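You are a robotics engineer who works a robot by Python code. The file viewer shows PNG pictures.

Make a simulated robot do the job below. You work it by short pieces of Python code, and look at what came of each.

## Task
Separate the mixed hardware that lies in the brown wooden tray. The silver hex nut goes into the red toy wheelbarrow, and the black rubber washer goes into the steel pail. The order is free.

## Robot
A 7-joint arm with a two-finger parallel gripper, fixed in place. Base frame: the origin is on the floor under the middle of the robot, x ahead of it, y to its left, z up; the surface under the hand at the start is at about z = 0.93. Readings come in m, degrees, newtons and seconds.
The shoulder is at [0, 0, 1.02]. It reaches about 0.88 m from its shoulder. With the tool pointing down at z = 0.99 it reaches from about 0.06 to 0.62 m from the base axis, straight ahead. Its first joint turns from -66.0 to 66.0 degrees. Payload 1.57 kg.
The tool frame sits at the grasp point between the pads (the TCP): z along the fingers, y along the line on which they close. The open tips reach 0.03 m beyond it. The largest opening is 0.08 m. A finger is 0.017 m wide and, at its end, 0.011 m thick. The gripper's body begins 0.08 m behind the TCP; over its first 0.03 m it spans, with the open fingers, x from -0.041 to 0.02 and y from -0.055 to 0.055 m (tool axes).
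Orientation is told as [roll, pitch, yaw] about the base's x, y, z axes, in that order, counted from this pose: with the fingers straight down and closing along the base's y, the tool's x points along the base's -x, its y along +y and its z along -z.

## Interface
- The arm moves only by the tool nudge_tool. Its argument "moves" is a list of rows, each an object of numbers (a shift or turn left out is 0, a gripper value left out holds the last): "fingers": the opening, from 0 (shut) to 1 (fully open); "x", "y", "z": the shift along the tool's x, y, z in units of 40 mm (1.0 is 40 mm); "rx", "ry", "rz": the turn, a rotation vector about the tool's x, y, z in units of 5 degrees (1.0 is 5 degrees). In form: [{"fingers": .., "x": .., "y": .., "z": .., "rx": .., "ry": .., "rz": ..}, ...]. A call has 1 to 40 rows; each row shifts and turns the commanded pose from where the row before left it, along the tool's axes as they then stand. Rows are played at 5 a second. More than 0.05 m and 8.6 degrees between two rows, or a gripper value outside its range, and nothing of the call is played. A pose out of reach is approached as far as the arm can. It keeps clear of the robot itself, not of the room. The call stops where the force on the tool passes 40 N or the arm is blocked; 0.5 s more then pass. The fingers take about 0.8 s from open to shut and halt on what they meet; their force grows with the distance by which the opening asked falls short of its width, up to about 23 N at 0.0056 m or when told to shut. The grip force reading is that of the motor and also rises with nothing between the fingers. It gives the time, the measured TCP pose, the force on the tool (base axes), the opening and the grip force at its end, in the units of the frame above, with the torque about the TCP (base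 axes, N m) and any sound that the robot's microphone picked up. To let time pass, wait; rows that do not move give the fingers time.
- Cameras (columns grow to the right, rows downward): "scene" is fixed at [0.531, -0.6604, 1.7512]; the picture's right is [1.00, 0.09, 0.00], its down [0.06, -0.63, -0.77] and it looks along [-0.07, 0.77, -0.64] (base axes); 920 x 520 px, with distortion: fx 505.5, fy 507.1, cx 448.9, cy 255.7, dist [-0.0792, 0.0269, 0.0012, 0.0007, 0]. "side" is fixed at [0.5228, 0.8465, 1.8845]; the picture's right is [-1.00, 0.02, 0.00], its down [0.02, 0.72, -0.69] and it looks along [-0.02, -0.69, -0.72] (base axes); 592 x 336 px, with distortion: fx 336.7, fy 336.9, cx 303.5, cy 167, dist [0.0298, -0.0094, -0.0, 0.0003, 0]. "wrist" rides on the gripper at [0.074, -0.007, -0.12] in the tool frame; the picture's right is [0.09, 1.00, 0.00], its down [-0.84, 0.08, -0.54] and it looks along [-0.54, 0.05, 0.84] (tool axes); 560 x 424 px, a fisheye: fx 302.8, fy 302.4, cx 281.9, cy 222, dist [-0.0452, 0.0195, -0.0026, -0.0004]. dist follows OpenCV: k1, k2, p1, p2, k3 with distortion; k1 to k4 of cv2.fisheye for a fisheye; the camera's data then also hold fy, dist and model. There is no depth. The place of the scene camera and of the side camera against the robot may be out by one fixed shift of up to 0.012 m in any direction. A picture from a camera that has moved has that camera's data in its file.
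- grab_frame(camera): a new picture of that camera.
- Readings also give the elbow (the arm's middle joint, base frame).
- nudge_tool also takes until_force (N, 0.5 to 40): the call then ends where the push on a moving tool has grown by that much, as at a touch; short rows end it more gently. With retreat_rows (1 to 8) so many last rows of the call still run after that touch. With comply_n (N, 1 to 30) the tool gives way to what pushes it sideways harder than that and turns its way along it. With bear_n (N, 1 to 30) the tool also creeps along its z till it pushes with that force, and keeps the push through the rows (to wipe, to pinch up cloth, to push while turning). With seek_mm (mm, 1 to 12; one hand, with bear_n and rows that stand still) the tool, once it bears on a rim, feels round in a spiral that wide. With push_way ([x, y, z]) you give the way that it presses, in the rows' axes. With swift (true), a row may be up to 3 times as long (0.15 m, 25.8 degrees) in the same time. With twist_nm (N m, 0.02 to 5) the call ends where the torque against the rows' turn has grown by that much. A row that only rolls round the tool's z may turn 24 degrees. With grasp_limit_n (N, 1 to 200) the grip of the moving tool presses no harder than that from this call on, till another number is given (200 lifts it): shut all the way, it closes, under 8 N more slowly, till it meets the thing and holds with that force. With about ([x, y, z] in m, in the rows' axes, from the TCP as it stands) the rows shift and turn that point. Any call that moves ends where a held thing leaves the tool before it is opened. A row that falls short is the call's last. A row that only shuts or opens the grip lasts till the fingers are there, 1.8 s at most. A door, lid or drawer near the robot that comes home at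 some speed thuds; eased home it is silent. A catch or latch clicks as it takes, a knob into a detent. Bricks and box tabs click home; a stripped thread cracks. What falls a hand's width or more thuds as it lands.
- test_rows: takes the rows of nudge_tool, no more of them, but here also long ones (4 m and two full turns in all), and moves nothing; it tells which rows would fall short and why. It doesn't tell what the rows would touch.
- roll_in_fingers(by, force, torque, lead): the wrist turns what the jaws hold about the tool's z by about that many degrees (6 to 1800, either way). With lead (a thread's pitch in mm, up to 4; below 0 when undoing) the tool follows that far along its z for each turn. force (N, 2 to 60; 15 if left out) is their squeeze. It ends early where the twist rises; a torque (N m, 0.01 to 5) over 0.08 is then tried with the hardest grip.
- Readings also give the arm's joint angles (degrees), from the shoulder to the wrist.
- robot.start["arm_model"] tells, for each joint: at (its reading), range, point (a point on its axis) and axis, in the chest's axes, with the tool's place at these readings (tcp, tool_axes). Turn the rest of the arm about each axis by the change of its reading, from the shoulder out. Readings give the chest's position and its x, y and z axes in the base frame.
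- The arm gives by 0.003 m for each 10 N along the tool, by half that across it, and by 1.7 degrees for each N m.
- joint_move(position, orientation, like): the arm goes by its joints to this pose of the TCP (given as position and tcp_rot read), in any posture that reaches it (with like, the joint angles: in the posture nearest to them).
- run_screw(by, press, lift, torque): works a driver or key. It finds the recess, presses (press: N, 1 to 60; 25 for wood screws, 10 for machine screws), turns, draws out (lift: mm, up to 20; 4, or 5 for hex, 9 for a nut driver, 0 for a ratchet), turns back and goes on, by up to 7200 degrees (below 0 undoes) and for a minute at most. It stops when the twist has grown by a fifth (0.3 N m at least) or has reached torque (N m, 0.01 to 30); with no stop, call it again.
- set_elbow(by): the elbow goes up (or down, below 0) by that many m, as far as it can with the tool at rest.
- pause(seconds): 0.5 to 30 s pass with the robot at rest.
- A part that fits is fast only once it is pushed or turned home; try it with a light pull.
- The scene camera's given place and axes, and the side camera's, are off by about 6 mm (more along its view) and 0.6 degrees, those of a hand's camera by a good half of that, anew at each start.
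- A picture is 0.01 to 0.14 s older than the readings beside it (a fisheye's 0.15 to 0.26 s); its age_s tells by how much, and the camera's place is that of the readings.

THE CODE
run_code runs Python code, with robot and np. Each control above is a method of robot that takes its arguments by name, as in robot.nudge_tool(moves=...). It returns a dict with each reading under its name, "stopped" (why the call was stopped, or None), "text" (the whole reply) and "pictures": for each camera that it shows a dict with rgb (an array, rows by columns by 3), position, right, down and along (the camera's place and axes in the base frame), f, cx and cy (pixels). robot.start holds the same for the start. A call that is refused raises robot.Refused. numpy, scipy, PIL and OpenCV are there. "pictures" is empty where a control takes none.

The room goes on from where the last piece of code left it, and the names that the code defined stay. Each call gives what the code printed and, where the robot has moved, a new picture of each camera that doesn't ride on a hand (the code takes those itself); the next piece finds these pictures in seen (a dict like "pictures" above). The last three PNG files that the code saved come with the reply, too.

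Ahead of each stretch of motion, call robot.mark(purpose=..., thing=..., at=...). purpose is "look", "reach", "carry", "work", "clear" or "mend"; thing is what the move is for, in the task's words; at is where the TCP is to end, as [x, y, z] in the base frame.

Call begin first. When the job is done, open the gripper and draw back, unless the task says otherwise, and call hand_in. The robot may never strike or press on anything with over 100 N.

Request:
begin()

```text
The code runs in /workdir/runs/start0.
t: 0.0
position: [0.2646, 0.0011, 1.241]
tcp_rot: [0.0, 0.0, 0.0]
contact_force: [0.3, -0.5, 0.5]
moment: [0.03, -0.04, -0.02]
gripper_width: 0.0797
finger_force: 0.0
joint angles: [-0.2, -6.9, -0.8, 89.2, 0.0, 98.4, 0.2]
elbow: [-0.0186, -0.0016, 1.39]
chest position: [0.0003, -0.0003, 1.0216]
chest axes: [[1.0, 0.0, 0.0], [0.0, 1.0, 0.0], [0.0, 0.0, 1.0]]
at 0 s; pictures: scene, side
```

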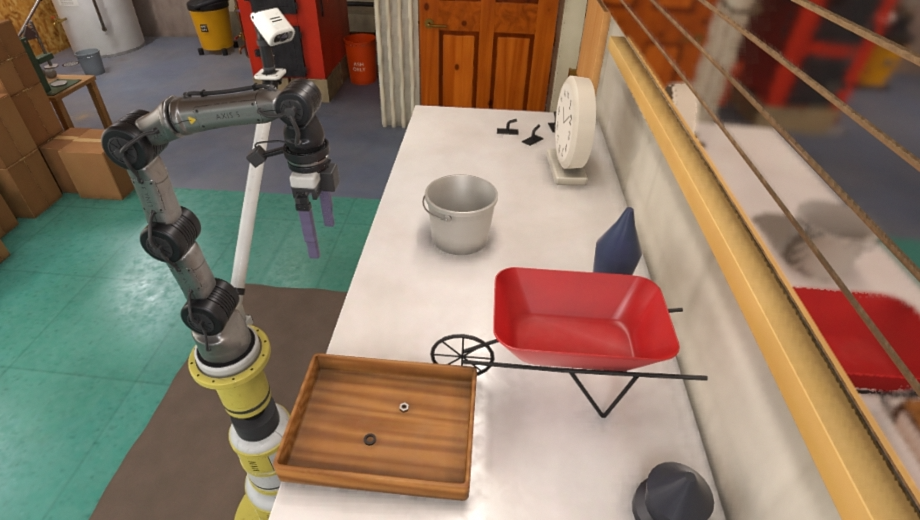

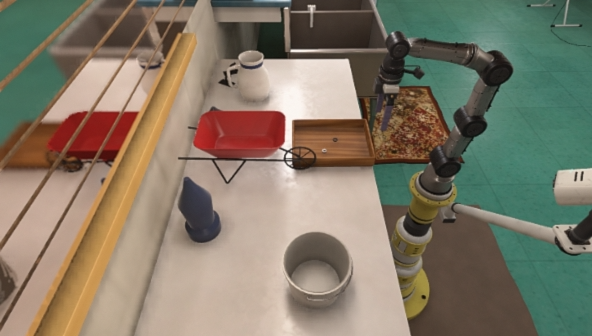

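```python
import cv2, json
from PIL import Image
print(robot.start.keys())
print(robot.start['text'])
print(robot.start['arm_model'])
P=robot.start['pictures']
for k,v in P.items():
    print(k,{a:b for a,b in v.items() if a!='rgb'})
w=robot.grab_frame(camera='wrist')
print(w['text'])
W=w['pictures']['wrist']
print({a:b for a,b in W.items() if a!='rgb'})
Image.fromarray(W['rgb']).save('w.png')
Image.fromarray(P['scene']['rgb'][330:510,260:520]).resize((1300,900),Image.BICUBIC).save('s.png')
Image.fromarray(P['side']['rgb'][90:200,170:400]).resize((1380,660),Image.BICUBIC).save('d.png')
```

```text
dict_keys(['stopped', 'text', 't', 'position', 'tcp_rot', 'contact_force', 'moment', 'gripper_width', 'finger_force', 'joint angles', 'elbow', 'chest position', 'chest axes', 'pictures', 'arm_model'])
t: 0.0
position: [0.2646, 0.0011, 1.241]
tcp_rot: [0.0, 0.0, 0.0]
contact_force: [0.3, -0.5, 0.5]
moment: [0.03, -0.04, -0.02]
gripper_width: 0.0797
finger_force: 0.0
joint angles: [-0.2, -6.9, -0.8, 89.2, 0.0, 98.4, 0.2]
elbow: [-0.0186, -0.0016, 1.39]
chest position: [0.0003, -0.0003, 1.0216]
chest axes: [[1.0, 0.0, 0.0], [0.0, 1.0, 0.0], [0.0, 0.0, 1.0]]
{'at': [-0.17, -6.86, -0.84, 89.25, 0.0, 98.45, 0.17], 'range': [[-64.0, 64.0], [-84.0, 118.0], [-26.0, 95.0], [2.0, 147.0], [-164.0, 164.0], [-115.0, 115.0], [-172.0, 172.0]], 'point': [[0.0, 0.0, -0.118], [0.0, 0.0, 0.0], [-0.0221, -0.0001, 0.1835], [-0.0184, -0.0001, 0.3705], [0.0693, 0.0002, 0.4125], [0.2646, 0.0008, 0.4415], [0.2646, 0.0008, 0.3755]], 'axis': [[0.0, 0.0, -1.0], [-0.003, 1.0, 0.0], [-0.003, 1.0, 0.0], [-0.003, 1.0, 0.0], [0.9891, 0.003, 0.1469], [-0.003, 1.0, -0.0001], [0.0, -0.0001, -1.0]], 'slides': [False, False, False, False, False, False, False], 'tcp': [0.2646, 0.0008, 0.2205], 'tool_axes': [[-1.0, 0.0001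, 0.0], [0.0001, 1.0, -0.0001], [0.0, -0.0001, -1.0]]}
scene {'position': array([ 0.531 , -0.6604,  1.7512]), 'right': array([0.9956, 0.0932, 0.    ]), 'down': array([ 0.0592, -0.6329, -0.7719]), 'along': array([-0.0719,  0.7686, -0.6357]), 'f': 505.5, 'cx': 448.9, 'cy': 255.7, 'fy': 507.1, 'dist': array([-0.0792,  0.0269,  0.0012,  0.0007,  0.    ]), 'model': 'radial', 'age_s': 0.043}
wrist {'position': array([ 0.1902, -0.0067,  1.3608]), 'right': array([-9.110e-02,  9.959e-01, -3.000e-04]), 'down': array([0.8372, 0.0768, 0.5415]), 'along': array([ 0.5392,  0.0491, -0.8407]), 'f': 302.8, 'cx': 281.9, 'cy': 222.0, 'fy': 302.4, 'dist': array([-0.0452,  0.0195, -0.0026, -0.0004]), 'model': 'fisheye', 'age_s': 0.2}
side {'position': array([0.5228, 0.8465, 1.8845]), 'right': array([-0.9997,  0.0238,  0.    ]), 'down': array([ 0.0172,  0.7244, -0.6891]), 'along': array([-0.0164, -0.689 , -0.7246]), 'f': 336.7, 'cx': 303.5, 'cy': 167.0, 'fy': 336.9, 'dist': array([ 0.0298, -0.0094, -0.    ,  0.0003,  0.    ]), 'model': 'radial', 'age_s': 0.048}
taken
{'position': array([ 0.1902, -0.0067,  1.3608]), 'right': array([-9.110e-02,  9.959e-01, -3.000e-04]), 'down': array([0.8372, 0.0768, 0.5415]), 'along': array([ 0.5392,  0.0491, -0.8407]), 'f': 302.8, 'cx': 281.9, 'cy': 222.0, 'fy': 302.4, 'dist': array([-0.0452,  0.0195, -0.0026, -0.0004]), 'model': 'fisheye', 'age_s': 0.2}
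at 0 s; pictures: w.png, s.png, d.png
```

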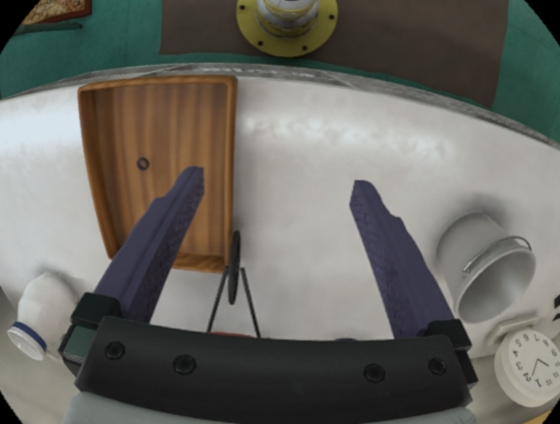

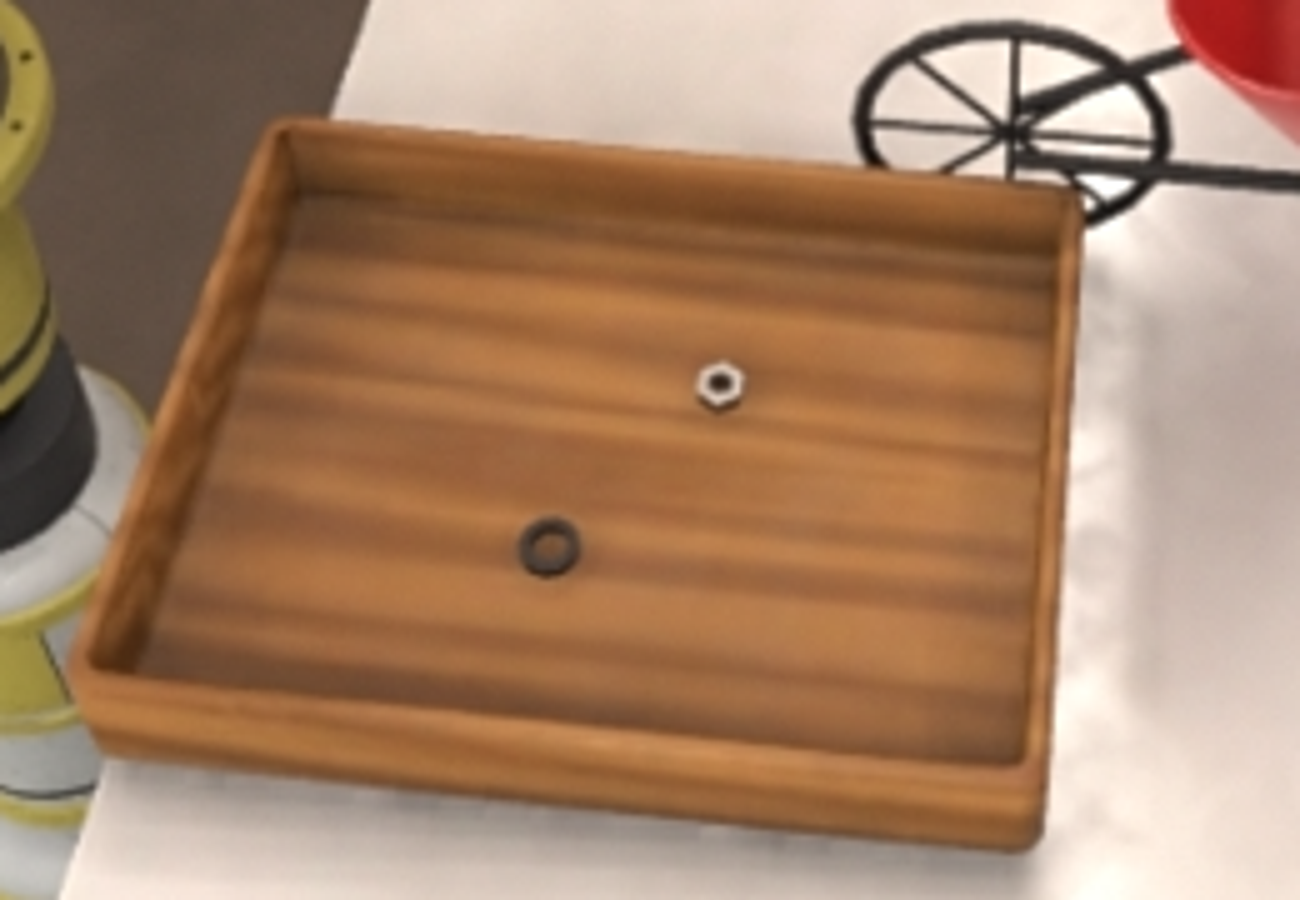

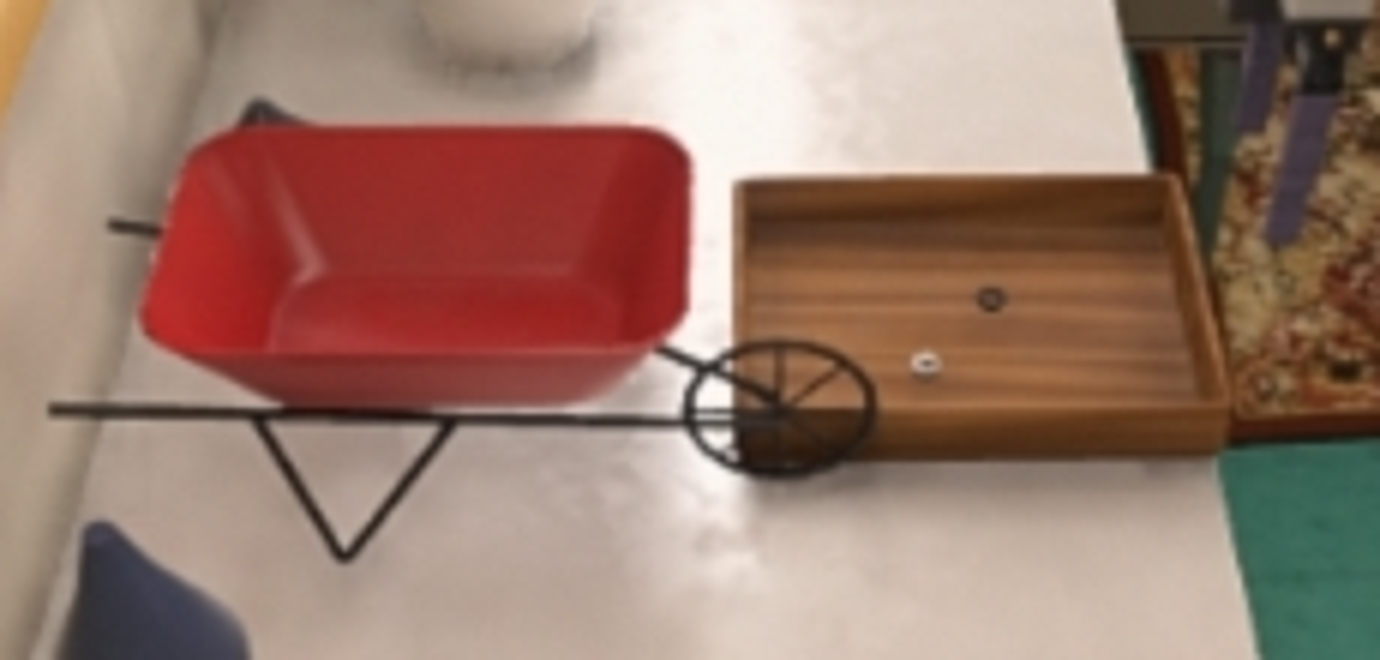

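```python
from scipy.spatial.transform import Rotation as Rot
def K(c): return np.array([[c['f'],0,c['cx']],[0,c['fy'],c['cy']],[0,0,1.]])
def Rc(c): return np.array([c['right'],c['down'],c['along']]).T
def ray(c,u,v):
    p=np.array([[[u,v]]],float)
    if c['model']=='fisheye': n=cv2.fisheye.undistortPoints(p,K(c),np.array(c['dist'],float))[0,0]
    else: n=cv2.undistortPoints(p,K(c),np.array(c['dist'],float))[0,0]
    d=Rc(c)@np.array([n[0],n[1],1.]); return np.array(c['position'],float),d/np.linalg.norm(d)
def proj(c,X):
    X=np.atleast_2d(np.array(X,float)); Y=(X-c['position'])@Rc(c)
    if c['model']=='fisheye': return cv2.fisheye.projectPoints(Y[None],np.zeros(3),np.zeros(3),K(c),np.array(c['dist'],float))[0].reshape(-1,2)
    return cv2.projectPoints(Y,np.zeros(3),np.zeros(3),K(c),np.array(c['dist'],float))[0].reshape(-1,2)
def onz(c,u,v,z):
    o,d=ray(c,u,v); return o+d*(z-o[2])/d[2]
def tri(*obs):
    A=np.zeros((3,3));b=np.zeros(3);rs=[ray(*o) for o in obs]
    for o,d in rs:
        M=np.eye(3)-np.outer(d,d);A+=M;b+=M@o
    X=np.linalg.solve(A,b)
    return X.round(4),[round(float(np.linalg.norm(np.cross(X-o,d))),4) for o,d in rs]
S,D=P['scene'],P['side']; W0=W
s=lambda x,y:(S,260+(x+.5)/5-.5,330+(y+.5)/5-.5)
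d=lambda x,y:(D,170+(x+.5)/6-.5,90+(y+.5)/6-.5)
print('nut',tri(s(720,384),d(926,364)))
print('washer',tri(s(549,546),d(990,298)), tri(s(549,546),d(990,298),(W,143,163.3)))
print('tray corners top')
print(tri(s(275,122),d(1230,408),(W,236,77)))
print(tri(s(1078,190),d(738,412),(W,229,271)))
print(tri(s(1038,782),d(738,182)))
print(tri(s(75,675),d(1175,177),(W,80,88)))
def crop(c,x0,y0,x1,y1,k,name):
    Image.fromarray(c['rgb'][y0:y1,x0:x1]).resize(((x1-x0)*k,(y1-y0)*k),Image.BICUBIC).save(name)
crop(S,410,160,720,430,4,'s.png')
crop(D,270,220,370,320,8,'d.png')
crop(W,0,0,560,424,2,'w.png')
```

```text
nut (array([ 0.4077, -0.1338,  0.9509]), [0.0097, 0.0097])
washer (array([ 0.3583, -0.2033,  0.9476]), [0.01, 0.01]) (array([ 0.3602, -0.2052,  0.9509]), [0.011, 0.0098, 0.0046])
tray corners top
(array([ 0.2238, -0.0583,  0.9844]), [0.0109, 0.0086, 0.0033])
(array([ 0.5342, -0.0606,  0.9853]), [0.0098, 0.0093, 0.0044])
(array([ 0.5335, -0.288 ,  0.9833]), [0.0088, 0.0088])
(array([ 0.2261, -0.2878,  0.9884]), [0.0104, 0.0079, 0.0043])
at 0 s; pictures: s.png, d.png, w.png
```

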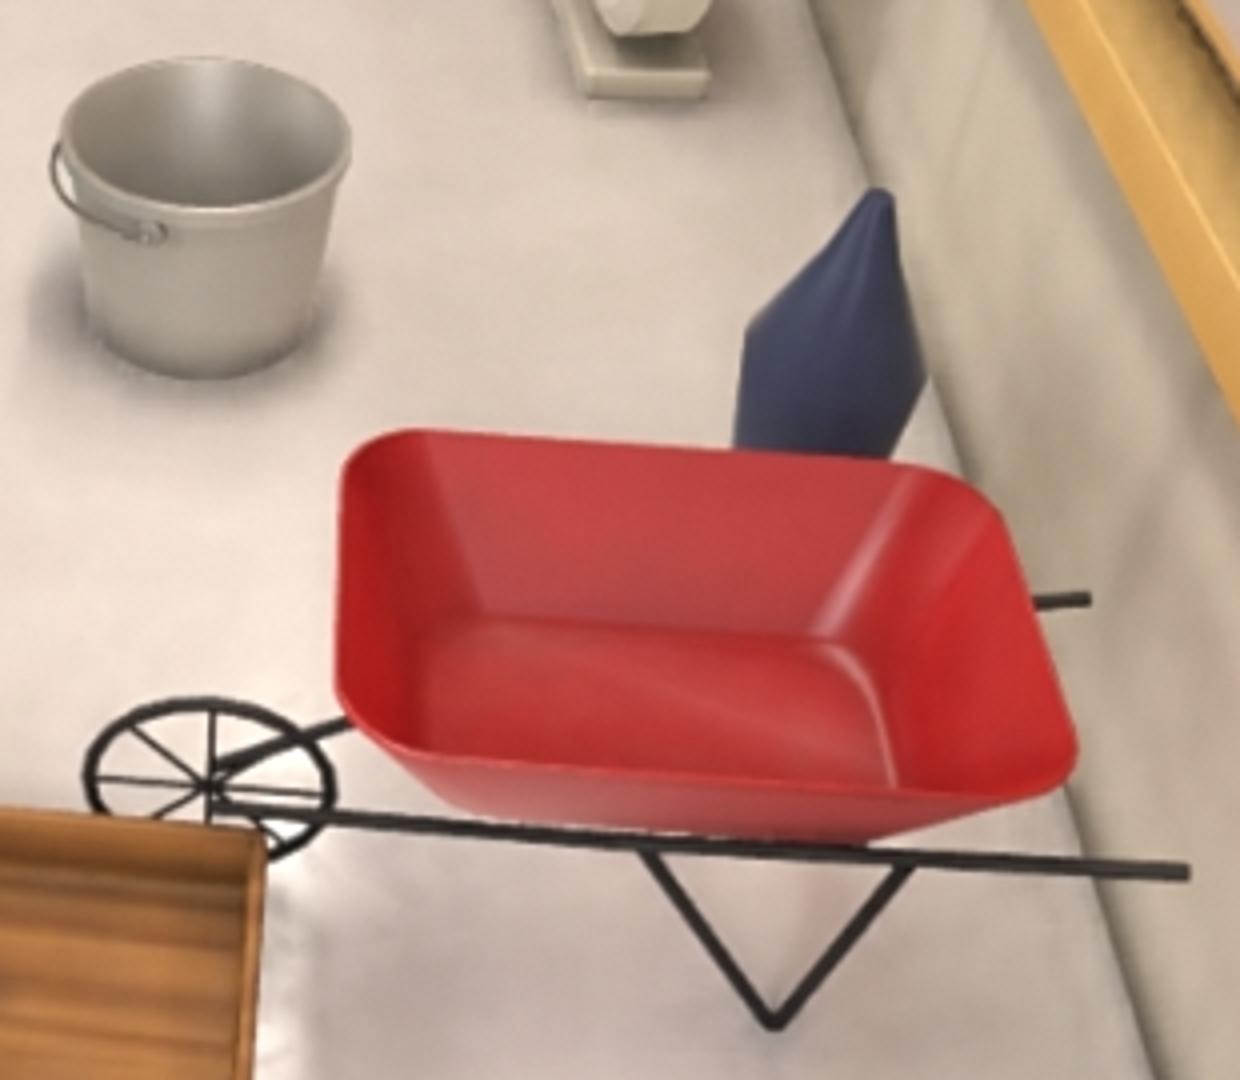

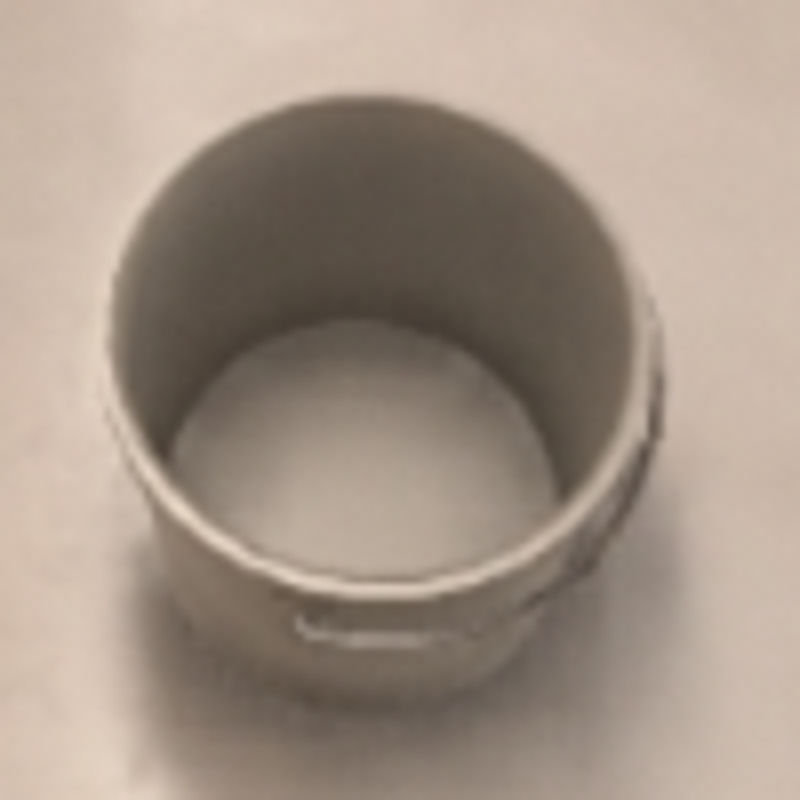

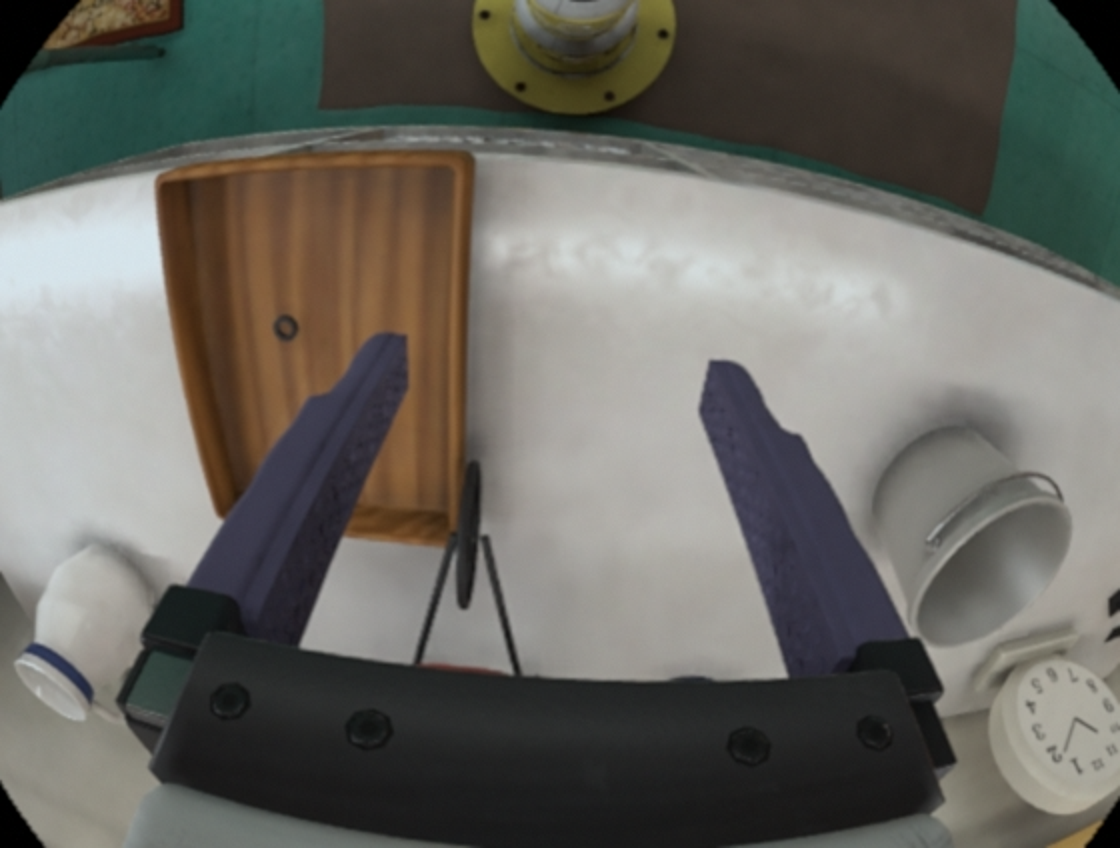

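```python
s4=lambda x,y:(S,410+(x+.5)/4-.5,160+(y+.5)/4-.5)
d8=lambda x,y:(D,270+(x+.5)/8-.5,220+(y+.5)/8-.5)
w2=lambda x,y:(W0,(x+.5)/2-.5,(y+.5)/2-.5)
print('hub',tri(s4(210,785),d(780,408)))
print('handle +y',tri(s4(1090,598),d(50,408)))
print('handle -y',tri(s4(1190,872),d(110,224)))
from scipy.optimize import least_squares
rim=[s4(62,135),s4(205,57),s4(351,135),s4(205,213),s4(100,82),s4(310,82),s4(310,190),s4(105,190),d8(105,340),d8(370,92),d8(645,340),d8(385,590),d8(185,165),d8(565,165),d8(570,515),d8(190,525)]
def res(p): return [np.linalg.norm(onz(*o,p[2])[:2]-p[:2])-p[3] for o in rim]
r=least_squares(res,[.48,.3,1.05,.08]);print('pail',r.x,np.round(r.fun,3))
for z in (1.06,1.08,1.10,1.12,1.14,1.16):
    print(z,'rim S',[onz(*o,z)[:2].round(3) for o in (s4(340,580),s4(640,445),s4(1040,630),s4(680,778))],'D',[onz(*o,z)[:2].round(3) for o in (d(692,240),d(420,352),d(160,240),d(440,125))])
for z in (1.0,1.02,1.04,1.06):
    print(z,'floor S',[onz(*o,z)[:2].round(3) for o in (s4(415,700),s4(650,628),s4(885,740))],'D',[onz(*o,z)[:2].round(3) for o in (d(620,330),d(450,278),d(275,330))])
for c,n in ((S,'s'),(D,'d')):
    im=Image.fromarray(c['rgb']); 
    pts=proj(c,[[.2646,.0011+y,z] for y in (-.045,.045) for z in (1.211,1.241,1.321)])
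    x0,y0=(pts.mean(0)-60).astype(int)
    a=np.array(im.crop((x0,y0,x0+120,y0+120)).resize((960,960),Image.BICUBIC))
    for p in pts: cv2.circle(a,tuple(((p-[x0,y0]+.5)*8).astype(int).tolist()),4,(255,255,0),-1)
    Image.fromarray(a).save(n+'.png')
print(proj(W0,[[.2646-x,.0011+y,1.211] for y in (-.04,.04) for x in (.0085,0,-.0085)])*2)
```

```text
hub (array([ 0.5074, -0.0446,  0.9991]), [0.0089, 0.0089])
handle +y (array([0.9147, 0.0362, 1.0837]), [0.0096, 0.0096])
handle -y (array([ 0.9152, -0.1223,  1.0845]), [0.0092, 0.0092])
pail [0.46985639 0.4119087  1.0713153  0.08960029] [ 0.009  0.002 -0.008  0.     0.007 -0.005 -0.006  0.006  0.008 -0.001
 -0.01  -0.     0.004 -0.006 -0.007  0.007]
1.06 rim S [array([0.554, 0.036]), array([0.708, 0.149]), array([0.887, 0.033]), array([ 0.706, -0.072])] D [array([ 0.57 , -0.134]), array([ 0.73 , -0.035]), array([ 0.903, -0.141]), array([ 0.74 , -0.256])]
1.08 rim S [array([0.554, 0.016]), array([0.703, 0.126]), array([0.877, 0.013]), array([ 0.701, -0.089])] D [array([ 0.569, -0.11 ]), array([ 0.725, -0.014]), array([ 0.894, -0.117]), array([ 0.735, -0.23 ])]
1.1 rim S [array([ 0.553, -0.004]), array([0.698, 0.103]), array([ 0.867, -0.008]), array([ 0.696, -0.106])] D [array([ 0.567, -0.086]), array([0.72 , 0.008]), array([ 0.885, -0.093]), array([ 0.729, -0.203])]
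1.12 rim S [array([ 0.552, -0.024]), array([0.693, 0.079]), array([ 0.856, -0.028]), array([ 0.691, -0.123])] D [array([ 0.566, -0.063]), array([0.715, 0.029]), array([ 0.876, -0.069]), array([ 0.724, -0.176])]
1.14 rim S [array([ 0.552, -0.044]), array([0.687, 0.056]), array([ 0.846, -0.048]), array([ 0.686, -0.14 ])] D [array([ 0.565, -0.039]), array([0.71, 0.05]), array([ 0.866, -0.046]), array([ 0.719, -0.149])]
1.16 rim S [array([ 0.551, -0.064]), array([0.682, 0.032]), array([ 0.836, -0.068]), array([ 0.681, -0.157])] D [array([ 0.564, -0.015]), array([0.705, 0.072]), array([ 0.857, -0.022]), array([ 0.714, -0.123])]
1.0 floor S [array([0.595, 0.017]), array([0.716, 0.077]), array([0.824, 0.011])] D [array([ 0.618, -0.117]), array([ 0.733, -0.17 ]), array([ 0.84 , -0.122])]
1.02 floor S [array([ 0.593, -0.001]), array([0.711, 0.057]), array([ 0.816, -0.007])] D [array([ 0.616, -0.095]), array([ 0.728, -0.147]), array([ 0.833, -0.1  ])]
1.04 floor S [array([ 0.592, -0.019]), array([0.706, 0.037]), array([ 0.808, -0.025])] D [array([ 0.614, -0.073]), array([ 0.723, -0.124]), array([ 0.826, -0.078])]
1.06 floor S [array([ 0.59 , -0.037]), array([0.701, 0.018]), array([ 0.8  , -0.043])] D [array([ 0.612, -0.052]), array([ 0.718, -0.101]), array([ 0.819, -0.056])]
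[[424.29980166 339.88571886]
 [424.66191999 367.71303816]
 [425.21361481 394.38919709]
 [713.1748789  364.21202566]
 [707.21788399 390.88049525]
 [701.31635013 416.45625103]]
at 0 s; pictures: s.png, d.png
```

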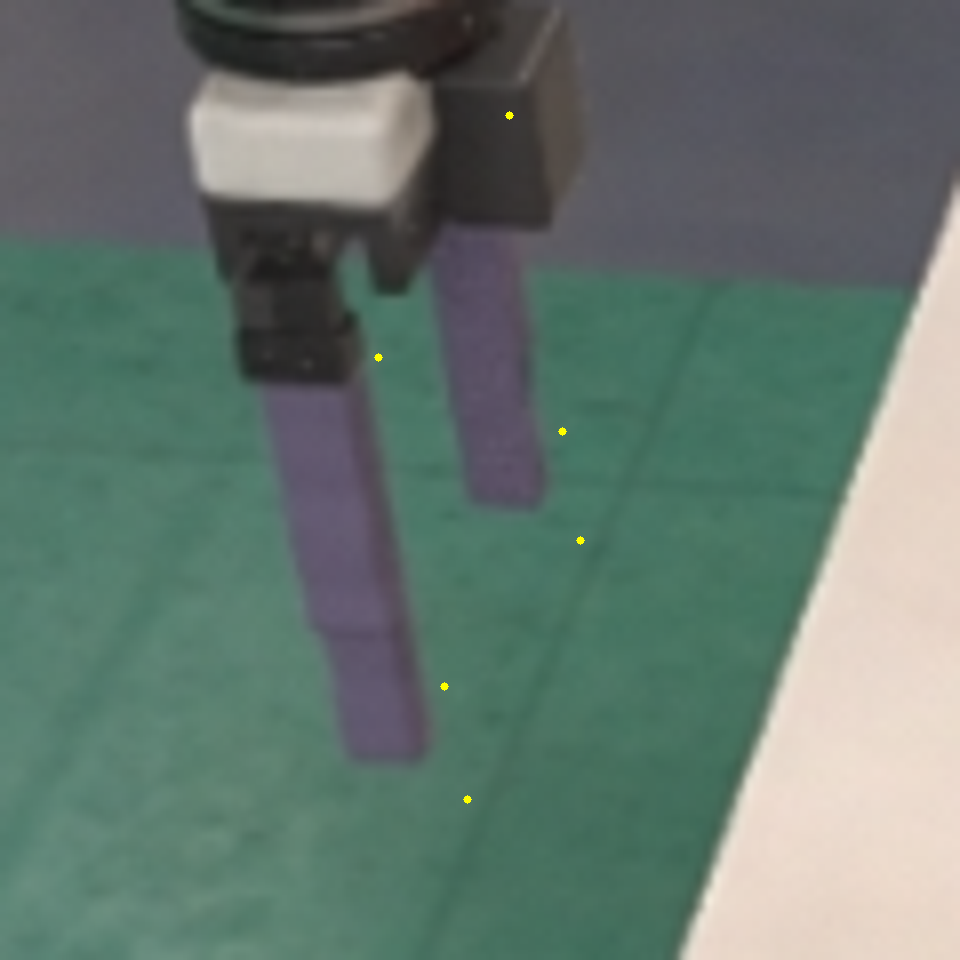

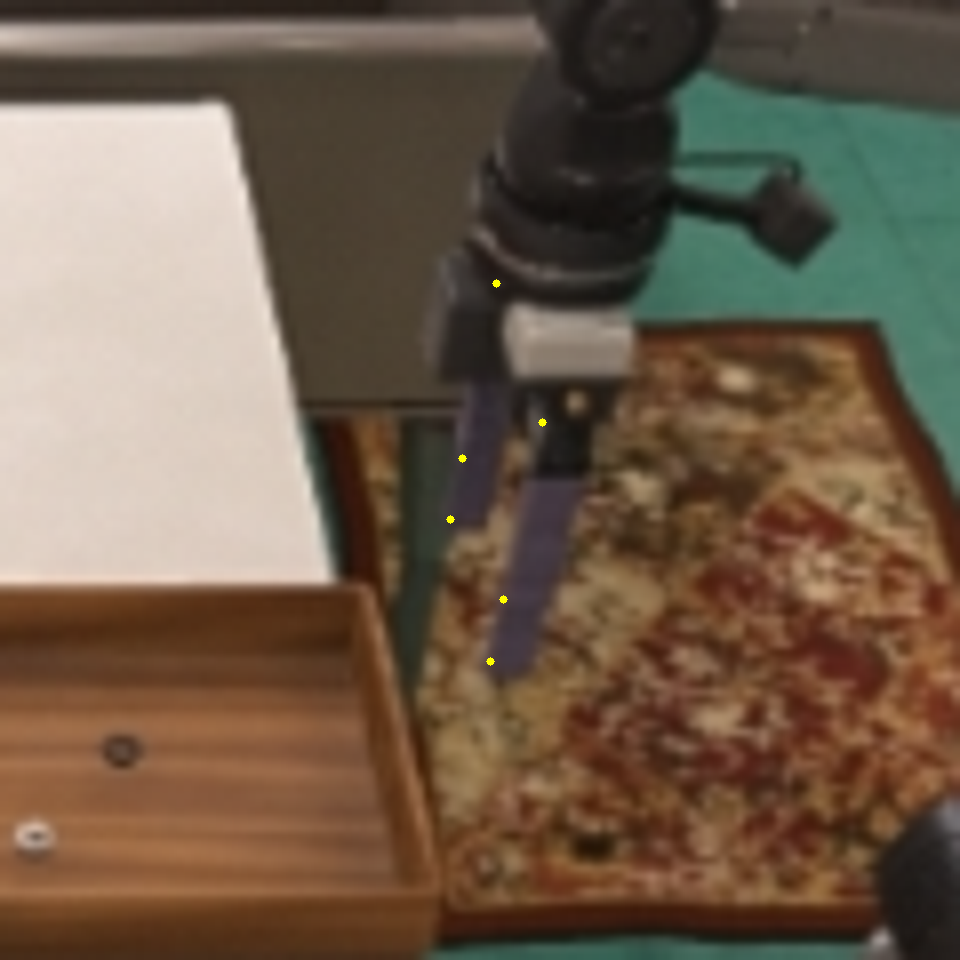

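```python
def corr(c,p):
    c2=dict(c); R=Rc(c); R2=R@Rot.from_rotvec(p[3:6]).as_matrix()
    c2['position']=np.array(c['position'])+R@p[:3]; c2['right'],c2['down'],c2['along']=R2.T; return c2
def off(c):
    pts=proj(c,[[.2646,.0011+y,z] for y in (-.045,.045) for z in (1.211,1.241,1.321)]); return (pts.mean(0)-60).astype(int)
oS,oD=off(S),off(D)
sf=lambda x,y:(S,oS[0]+x/8-.5,oS[1]+y/8-.5)
df=lambda x,y:(D,oD[0]+x/8-.5,oD[1]+y/8-.5)
known=[(sf(385,765),[.2646,.0011-.051,1.211]),(sf(505,508),[.2646,.0011+.041,1.211]),(df(506,680),[.2646,.0011+.051,1.211]),(df(465,530),[.2646,.0011-.041,1.211]),
 (w2(406,336),[.2646-.0085,.0011-.041,1.211]),(w2(710,361),[.2646-.0085,.0011+.041,1.211])]
feats={'nut':[s(720,384),d(926,364)],'washer':[s(549,546),d(990,298),(W0,142.5,163.3)],
't1':[s(275,122),d(1230,408),(W0,236,77)],'t2':[s(1078,190),d(738,412),(W0,229,271)],'t3':[s(1038,782),d(738,182)],'t4':[s(75,675),d(1175,177),(W0,80,88)],
'hub':[s4(210,785),d(780,408),w2(469,538)],'h1':[s4(1090,598),d(50,408)],'h2':[s4(1190,872),d(110,224)]}
names=list(feats)
def cams(x): return {id(S):corr(S,x[:6]),id(D):corr(D,x[6:12]),id(W0):corr(W0,x[12:18])}
def res(x):
    C=cams(x); r=[]
    for (c,u,v),X in known: r+=list((proj(C[id(c)],X)[0]-[u,v])/(1.5 if c is W0 else .7))
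    for i,n in enumerate(names):
        for c,u,v in feats[n]: r+=list((proj(C[id(c)],x[18+3*i:21+3*i])[0]-[u,v])/(1.2 if n[0]=='t' else .5))
    sg=np.array([.006]*3+[.007]*3)
    return np.r_[r,x[:6]/sg,x[6:12]/sg,x[12:18]/np.array([.0025]*3+[.004]*3)]
x0=np.r_[np.zeros(18),np.concatenate([tri(*feats[n])[0] for n in names])]
r=least_squares(res,x0,x_scale=.01); xb=r.x
print(xb[:18].reshape(3,6).round(4), r.cost)
for i,n in enumerate(names): print(n,xb[18+3*i:21+3*i].round(4))
C=cams(xb); cc=lambda o:(C[id(o[0])],o[1],o[2])
def res2(p): return [np.linalg.norm(onz(*cc(o),p[2])[:2]-p[:2])-p[3] for o in rim]
r=least_squares(res2,[.48,.3,1.05,.08]);print('pail',r.x,np.round(r.fun,3))
for z in (1.12,1.13,1.14):
    print(z,'rim S',[onz(*cc(o),z)[:2].round(3) for o in (s4(340,580),s4(640,445),s4(1040,630),s4(680,778))],'D',[onz(*cc(o),z)[:2].round(3) for o in (d(692,240),d(420,352),d(160,240),d(440,125))])
for z in (1.03,1.04,1.05,1.06):
    print(z,'floor S',[onz(*cc(o),z)[:2].round(3) for o in (s4(415,700),s4(650,628),s4(885,740))],'D',[onz(*cc(o),z)[:2].round(3) for o in (d(620,330),d(450,278),d(275,330))])
print('nut size',[onz(*cc(o),.945).round(4) for o in (s(697,384),s(743,384),s(722,360),s(718,408))])
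print('washer size',[onz(*cc(o),.942).round(4) for o in (s(518,546),s(580,546))])
crop(S,392,395,416,419,36,'s.png')
```

```text
[[ 0.0072  0.005  -0.0055 -0.003   0.0112 -0.0106]
 [-0.0037 -0.0022  0.004  -0.0002  0.001  -0.0024]
 [ 0.0028  0.0006  0.0036  0.0008  0.0004 -0.0008]] 10.206696523067741
nut [ 0.4191 -0.1399  0.9461]
washer [ 0.369  -0.2096  0.9423]
t1 [ 0.2302 -0.0586  0.9734]
t2 [ 0.5448 -0.0624  0.9775]
t3 [ 0.5451 -0.2947  0.9794]
t4 [ 0.2335 -0.2926  0.9785]
hub [ 0.5196 -0.0508  0.9963]
h1 [0.9268 0.0293 1.0824]
h2 [ 0.9272 -0.1296  1.0835]
pail [0.48124982 0.40629469 1.06688587 0.08960747] [ 0.     0.     0.002  0.    -0.002  0.002 -0.     0.001 -0.001 -0.
  0.    -0.001 -0.003  0.001 -0.001  0.001]
1.12 rim S [array([ 0.571, -0.033]), array([0.712, 0.072]), array([ 0.877, -0.032]), array([ 0.71, -0.13])] D [array([ 0.569, -0.065]), array([0.717, 0.027]), array([ 0.877, -0.07 ]), array([ 0.726, -0.177])]
1.13 rim S [array([ 0.571, -0.043]), array([0.709, 0.061]), array([ 0.872, -0.042]), array([ 0.707, -0.139])] D [array([ 0.568, -0.053]), array([0.714, 0.038]), array([ 0.873, -0.058]), array([ 0.724, -0.164])]
1.14 rim S [array([ 0.57 , -0.053]), array([0.706, 0.049]), array([ 0.866, -0.052]), array([ 0.704, -0.147])] D [array([ 0.568, -0.041]), array([0.712, 0.049]), array([ 0.868, -0.047]), array([ 0.721, -0.151])]
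1.03 floor S [array([ 0.613, -0.018]), array([0.729, 0.04 ]), array([ 0.834, -0.021])] D [array([ 0.617, -0.086]), array([ 0.728, -0.137]), array([ 0.831, -0.091])]
1.04 floor S [array([ 0.612, -0.027]), array([0.726, 0.03 ]), array([ 0.829, -0.03 ])] D [array([ 0.616, -0.076]), array([ 0.725, -0.126]), array([ 0.827, -0.08 ])]
1.05 floor S [array([ 0.611, -0.036]), array([0.724, 0.021]), array([ 0.825, -0.039])] D [array([ 0.615, -0.065]), array([ 0.723, -0.114]), array([ 0.824, -0.069])]
1.06 floor S [array([ 0.61 , -0.045]), array([0.721, 0.011]), array([ 0.821, -0.048])] D [array([ 0.614, -0.054]), array([ 0.72 , -0.103]), array([ 0.82 , -0.058])]
nut size [array([ 0.4104, -0.1401,  0.945 ]), array([ 0.4273, -0.1383,  0.945 ]), array([ 0.418 , -0.1288,  0.945 ]), array([ 0.4197, -0.1493,  0.945 ])]
washer size [array([ 0.3582, -0.2103,  0.942 ]), array([ 0.3799, -0.208 ,  0.942 ])]
at 0 s; pictures: s.png
```

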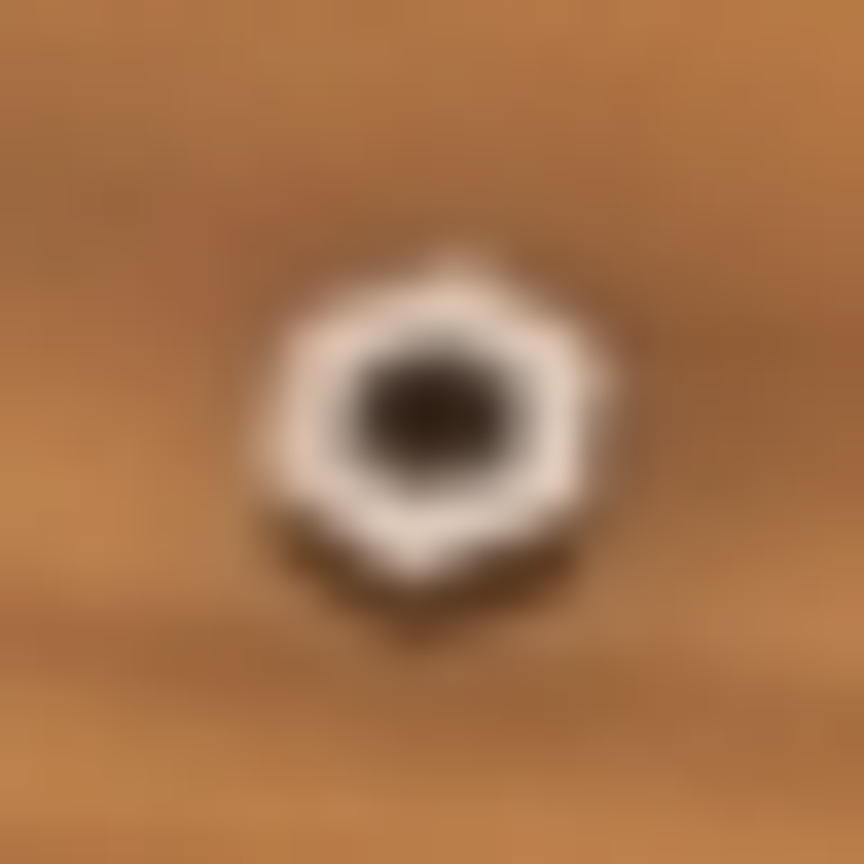

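```python
Sc,Dc=C[id(S)],C[id(D)]
pts=np.array([onz(Sc,392+x/36-.5,395+y/36-.5,.946) for x,y in [(460,262),(605,370),(575,515),(415,585),(265,480),(300,335)]])
m=pts.mean(0); ang=np.degrees(np.arctan2(*(pts-m)[:,[1,0]].T)); print(m,ang,(ang%60),np.linalg.norm(pts-m,axis=1))
R0=np.diag([-1.,1,-1])
def Rof(rpy): return Rot.from_euler('xyz',rpy,degrees=True).as_matrix()@R0
from scipy.interpolate import PchipInterpolator
from scipy.ndimage import gaussian_filter1d
def plan(p0,rpy0,f0,wps,step=0.036,dang=6.0,smooth=0.015,nmin=3):
    """wps: list of (pos,rpy,fingers). polyline with rounded corners and eased ends."""
    Q=np.array([np.r_[p0,rpy0,f0]]+[np.r_[p,r,f] for p,r,f in wps],float)
    seg=np.maximum(np.linalg.norm(np.diff(Q[:,:3],axis=0),axis=1),np.linalg.norm(np.diff(Q[:,3:6],axis=0),axis=1)*step/dang)
    sA=np.r_[0,np.cumsum(seg)];L=sA[-1]; g=np.linspace(0,L,801)
    F=np.array([np.interp(g,sA,Q[:,i]) for i in range(7)]).T
    E=np.r_[2*F[0]-F[:0:-1],F,2*F[-1]-F[-2::-1]]
    F=gaussian_filter1d(E,min(150,smooth/L*800),axis=0)[800:1601]
    n=max(nmin,int(np.ceil(L/step))+2)
    v=np.minimum(1,np.minimum(np.arange(n)+.7,np.arange(n)[::-1]+.7)/2.5); u=np.r_[0,np.cumsum(v)]/v.sum()*L
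    T=np.array([np.interp(u,g,F[:,i]) for i in range(7)]).T
    rows=[]
    for a,b in zip(T[:-1],T[1:]):
        Ra,Rb=Rof(a[3:6]),Rof(b[3:6]); dp=Ra.T@(b[:3]-a[:3])/.04; dr=np.degrees(Rot.from_matrix(Ra.T@Rb).as_rotvec())/5
        rows.append(dict(x=float(dp[0]),y=float(dp[1]),z=float(dp[2]),rx=float(dr[0]),ry=float(dr[1]),rz=float(dr[2]),fingers=float(np.clip(b[6],0,1))))
    return rows,T
st=robot.start
print(Rof([0,-18,0])[:,2])
rows,T=plan(st['position'],st['tcp_rot'],1,[([.419,-.140,1.03],[0,0,-30],.5)])
print(len(rows),robot.test_rows(moves=rows)['text'])
for pit,x in ((-15,.64),(-20,.645),(-25,.65),(-30,.66)):
    rows,T=plan(st['position'],st['tcp_rot'],1,[([.5,-.07,1.2],[0,pit,-5],.5),([.59,-.05,1.195],[0,pit,-5],.5),([x,-.05,1.10],[0,pit,-5],.5)])
    print(pit,x,len(rows),robot.test_rows(moves=rows)['text'])
```

```text
[ 0.41901555 -0.1395463   0.946     ] [  91.91235687   26.89144169  -30.28332539  -87.62551682 -152.72243796
  150.03697703] [31.91235687 26.89144169 29.71667461 32.37448318 27.27756204 30.03697703] [0.0097393  0.00906881 0.00910027 0.00953707 0.00922161 0.0090271 ]
[ 0.30901699  0.         -0.95105652]
11 every row is in reach
-15 0.64 15 every row is in reach
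-20 0.645 15 every row is in reach
-25 0.65 15 every row is in reach
-30 0.66 15 every row is in reach
at 0 s; pictures: scene, side
```

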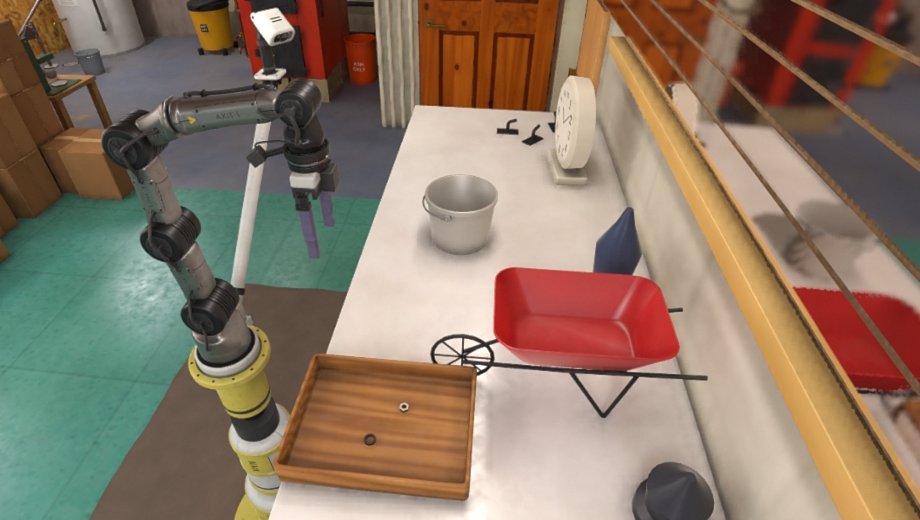

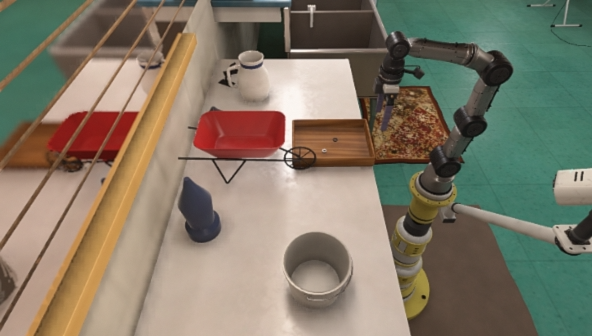

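```python
robot.mark(purpose='reach',thing='silver hex nut',at=[.419,-.140,.972])
rows,T=plan(st['position'],st['tcp_rot'],1,[([.410,-.132,1.07],[0,0,-30],.5),([.419,-.140,1.02],[0,0,-30],.5)])
last=robot.nudge_tool(moves=rows);print(last['text'])
W1=robot.grab_frame(camera='wrist')['pictures']['wrist']; L1=last
crop(W1,0,0,560,424,2,'w.png');crop(W1,200,90,360,230,7,'w2.png')
```

```text
t: 2.7
position: [0.42, -0.141, 1.0216]
tcp_rot: [-0.1, 0.2, -30.0]
contact_force: [-0.1, -0.4, 0.0]
moment: [-0.04, 0.01, 0.02]
gripper_width: 0.0401
finger_force: 0.2
joint angles: [18.6, 16.9, 12.9, 86.1, 0.0, 64.3, 11.4]
elbow: [0.1642, -0.0557, 1.3428]
joints allow a turn about the tool's z of: [160.0, -180.0]
chest position: [0.0003, -0.0003, 1.0216]
chest axes: [[1.0, 0.0, 0.0], [0.0, 1.0, 0.0], [0.0, 0.0, 1.0]]
at 3 s; pictures: scene, side, w.png, w2.png
```

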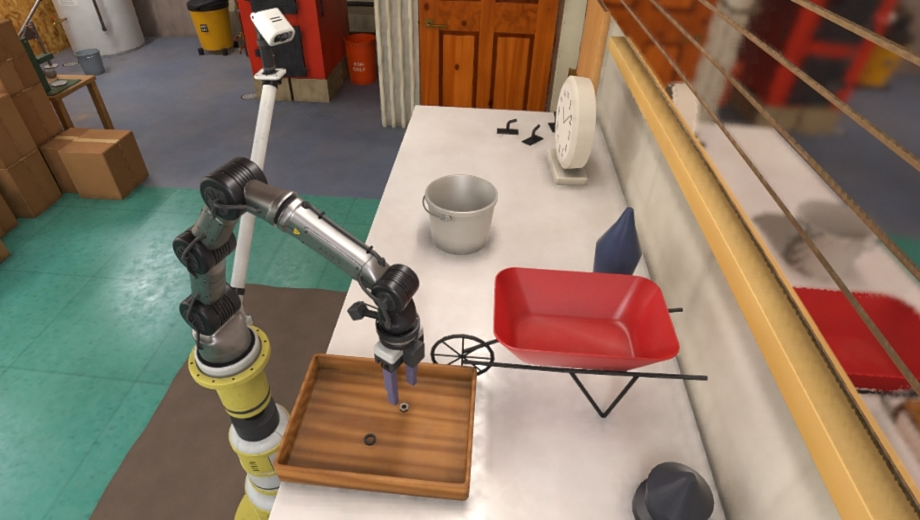

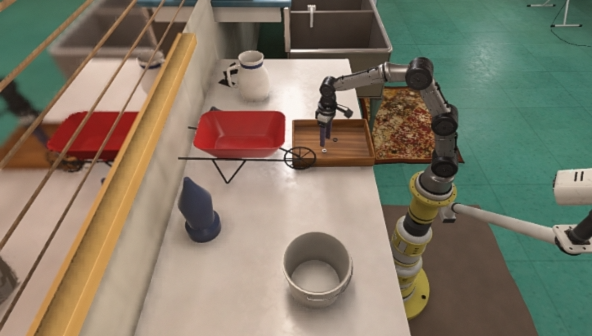

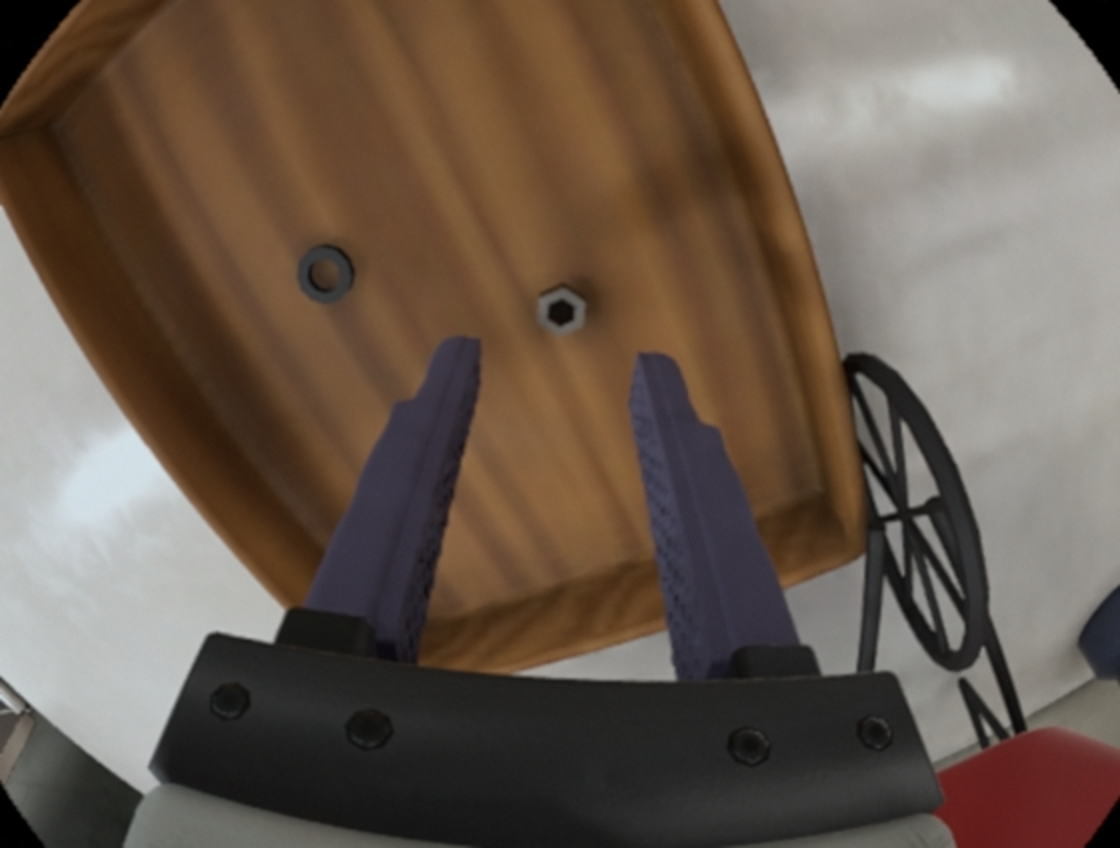

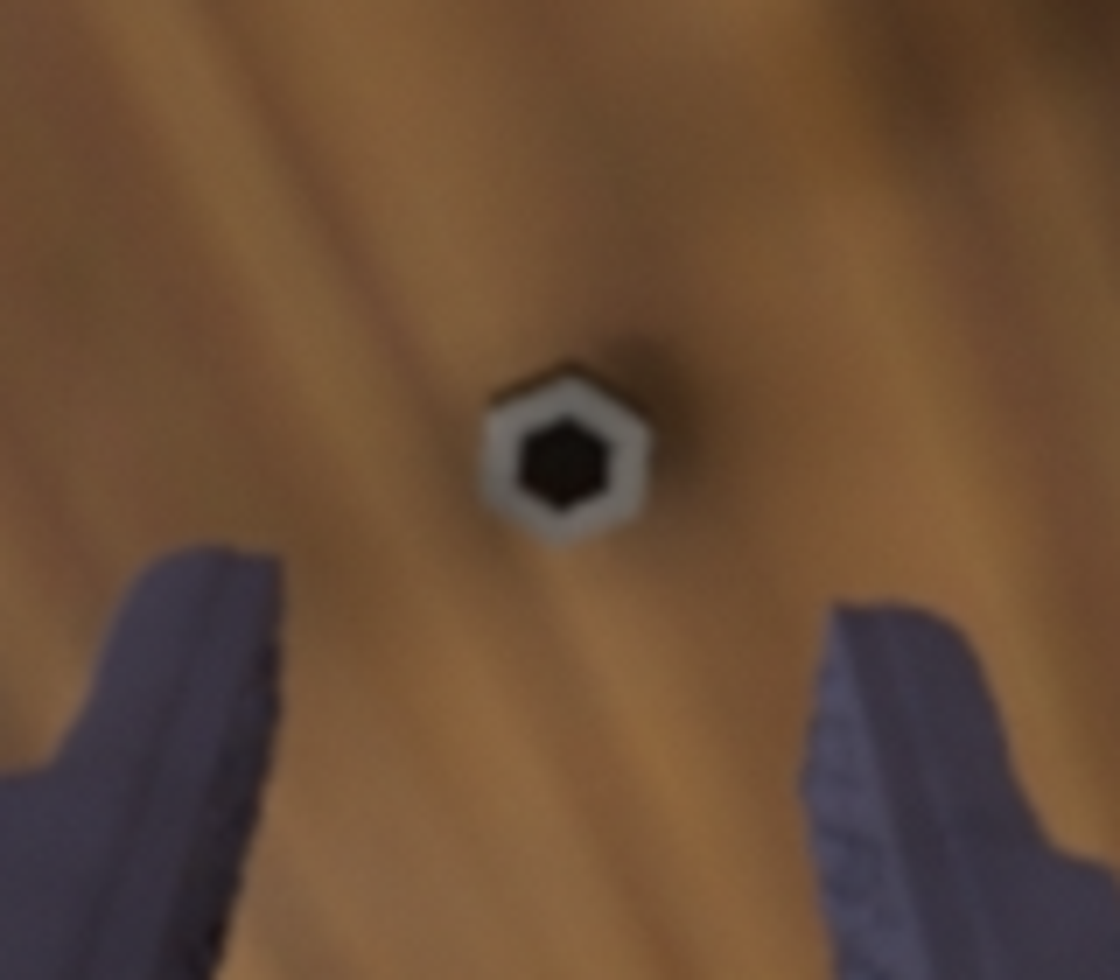

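```python
pw=xb[12:18]
W1c=corr(W1,pw);W0c=corr(W0,pw)
un=(200+565/7-.5,90+462/7-.5); uw=(325.5/2-.5,275/2-.5)
print('nut',tri((W1c,*un),cc(s(720,384)),cc(d(926,364))))
print('washer',tri((W1c,*uw),cc(s(549,546)),cc(d(990,298)),(W0c,142.5,163.3)),tri((W1c,*uw),(W0c,142.5,163.3)))
for z in (.938,.942,.946,.95): print(z,onz(W1c,*un,z).round(4),onz(W1c,*uw,z).round(4),'AF',np.linalg.norm(onz(W1c,200+484/7,90+455/7,z)-onz(W1c,200+647/7,90+469/7,z)))
R=Rof(L1['tcp_rot']);p=np.array(L1['position'])
print((proj(W1c,[p+R@[x,y,.03] for y in (-.02,.02) for x in (.0085,-.0085)])-[200,90]+.5)*7)
for nm,pp in (('scene',xb[:6]),('side',xb[6:12])):
    c=corr(seen[nm],pp); im=Image.fromarray(c['rgb'])
    pts=proj(c,[p+R@[x,y,.03] for y in (-.031,-.02,.02,.031) for x in (.0085,-.0085)])
    x0,y0=(pts.mean(0)-40).astype(int)
    a=np.array(im.crop((x0,y0,x0+80,y0+80)).resize((800,800),Image.BICUBIC))
    for q in pts: cv2.circle(a,tuple(((q-[x0,y0]+.5)*10).astype(int).tolist()),3,(255,255,0),-1)
    Image.fromarray(a).save(nm+'_c.png')
```

```text
nut (array([ 0.4189, -0.1401,  0.9458]), [0.0007, 0.0003, 0.0006])
washer (array([ 0.3692, -0.2097,  0.9422]), [0.0005, 0.0004, 0.001, 0.0005]) (array([ 0.3687, -0.2098,  0.942 ]), [0.0001, 0.0001])
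0.938 [ 0.4207 -0.1414  0.938 ] [ 0.369  -0.2118  0.938 ] AF 0.016480157470290302
0.942 [ 0.4194 -0.1408  0.942 ] [ 0.3687 -0.2098  0.942 ] AF 0.01615321123985882
0.946 [ 0.4181 -0.1402  0.946 ] [ 0.3685 -0.2078  0.946 ] AF 0.01582626500942734
0.95 [ 0.4168 -0.1396  0.95  ] [ 0.3682 -0.2058  0.95  ] AF 0.015499318778995857
[[309.56360427 564.66435477]
 [302.18386609 760.4835746 ]
 [832.46918611 608.42282481]
 [801.07368407 800.34176915]]
at 3 s; pictures: scene_c.png, side_c.png
```

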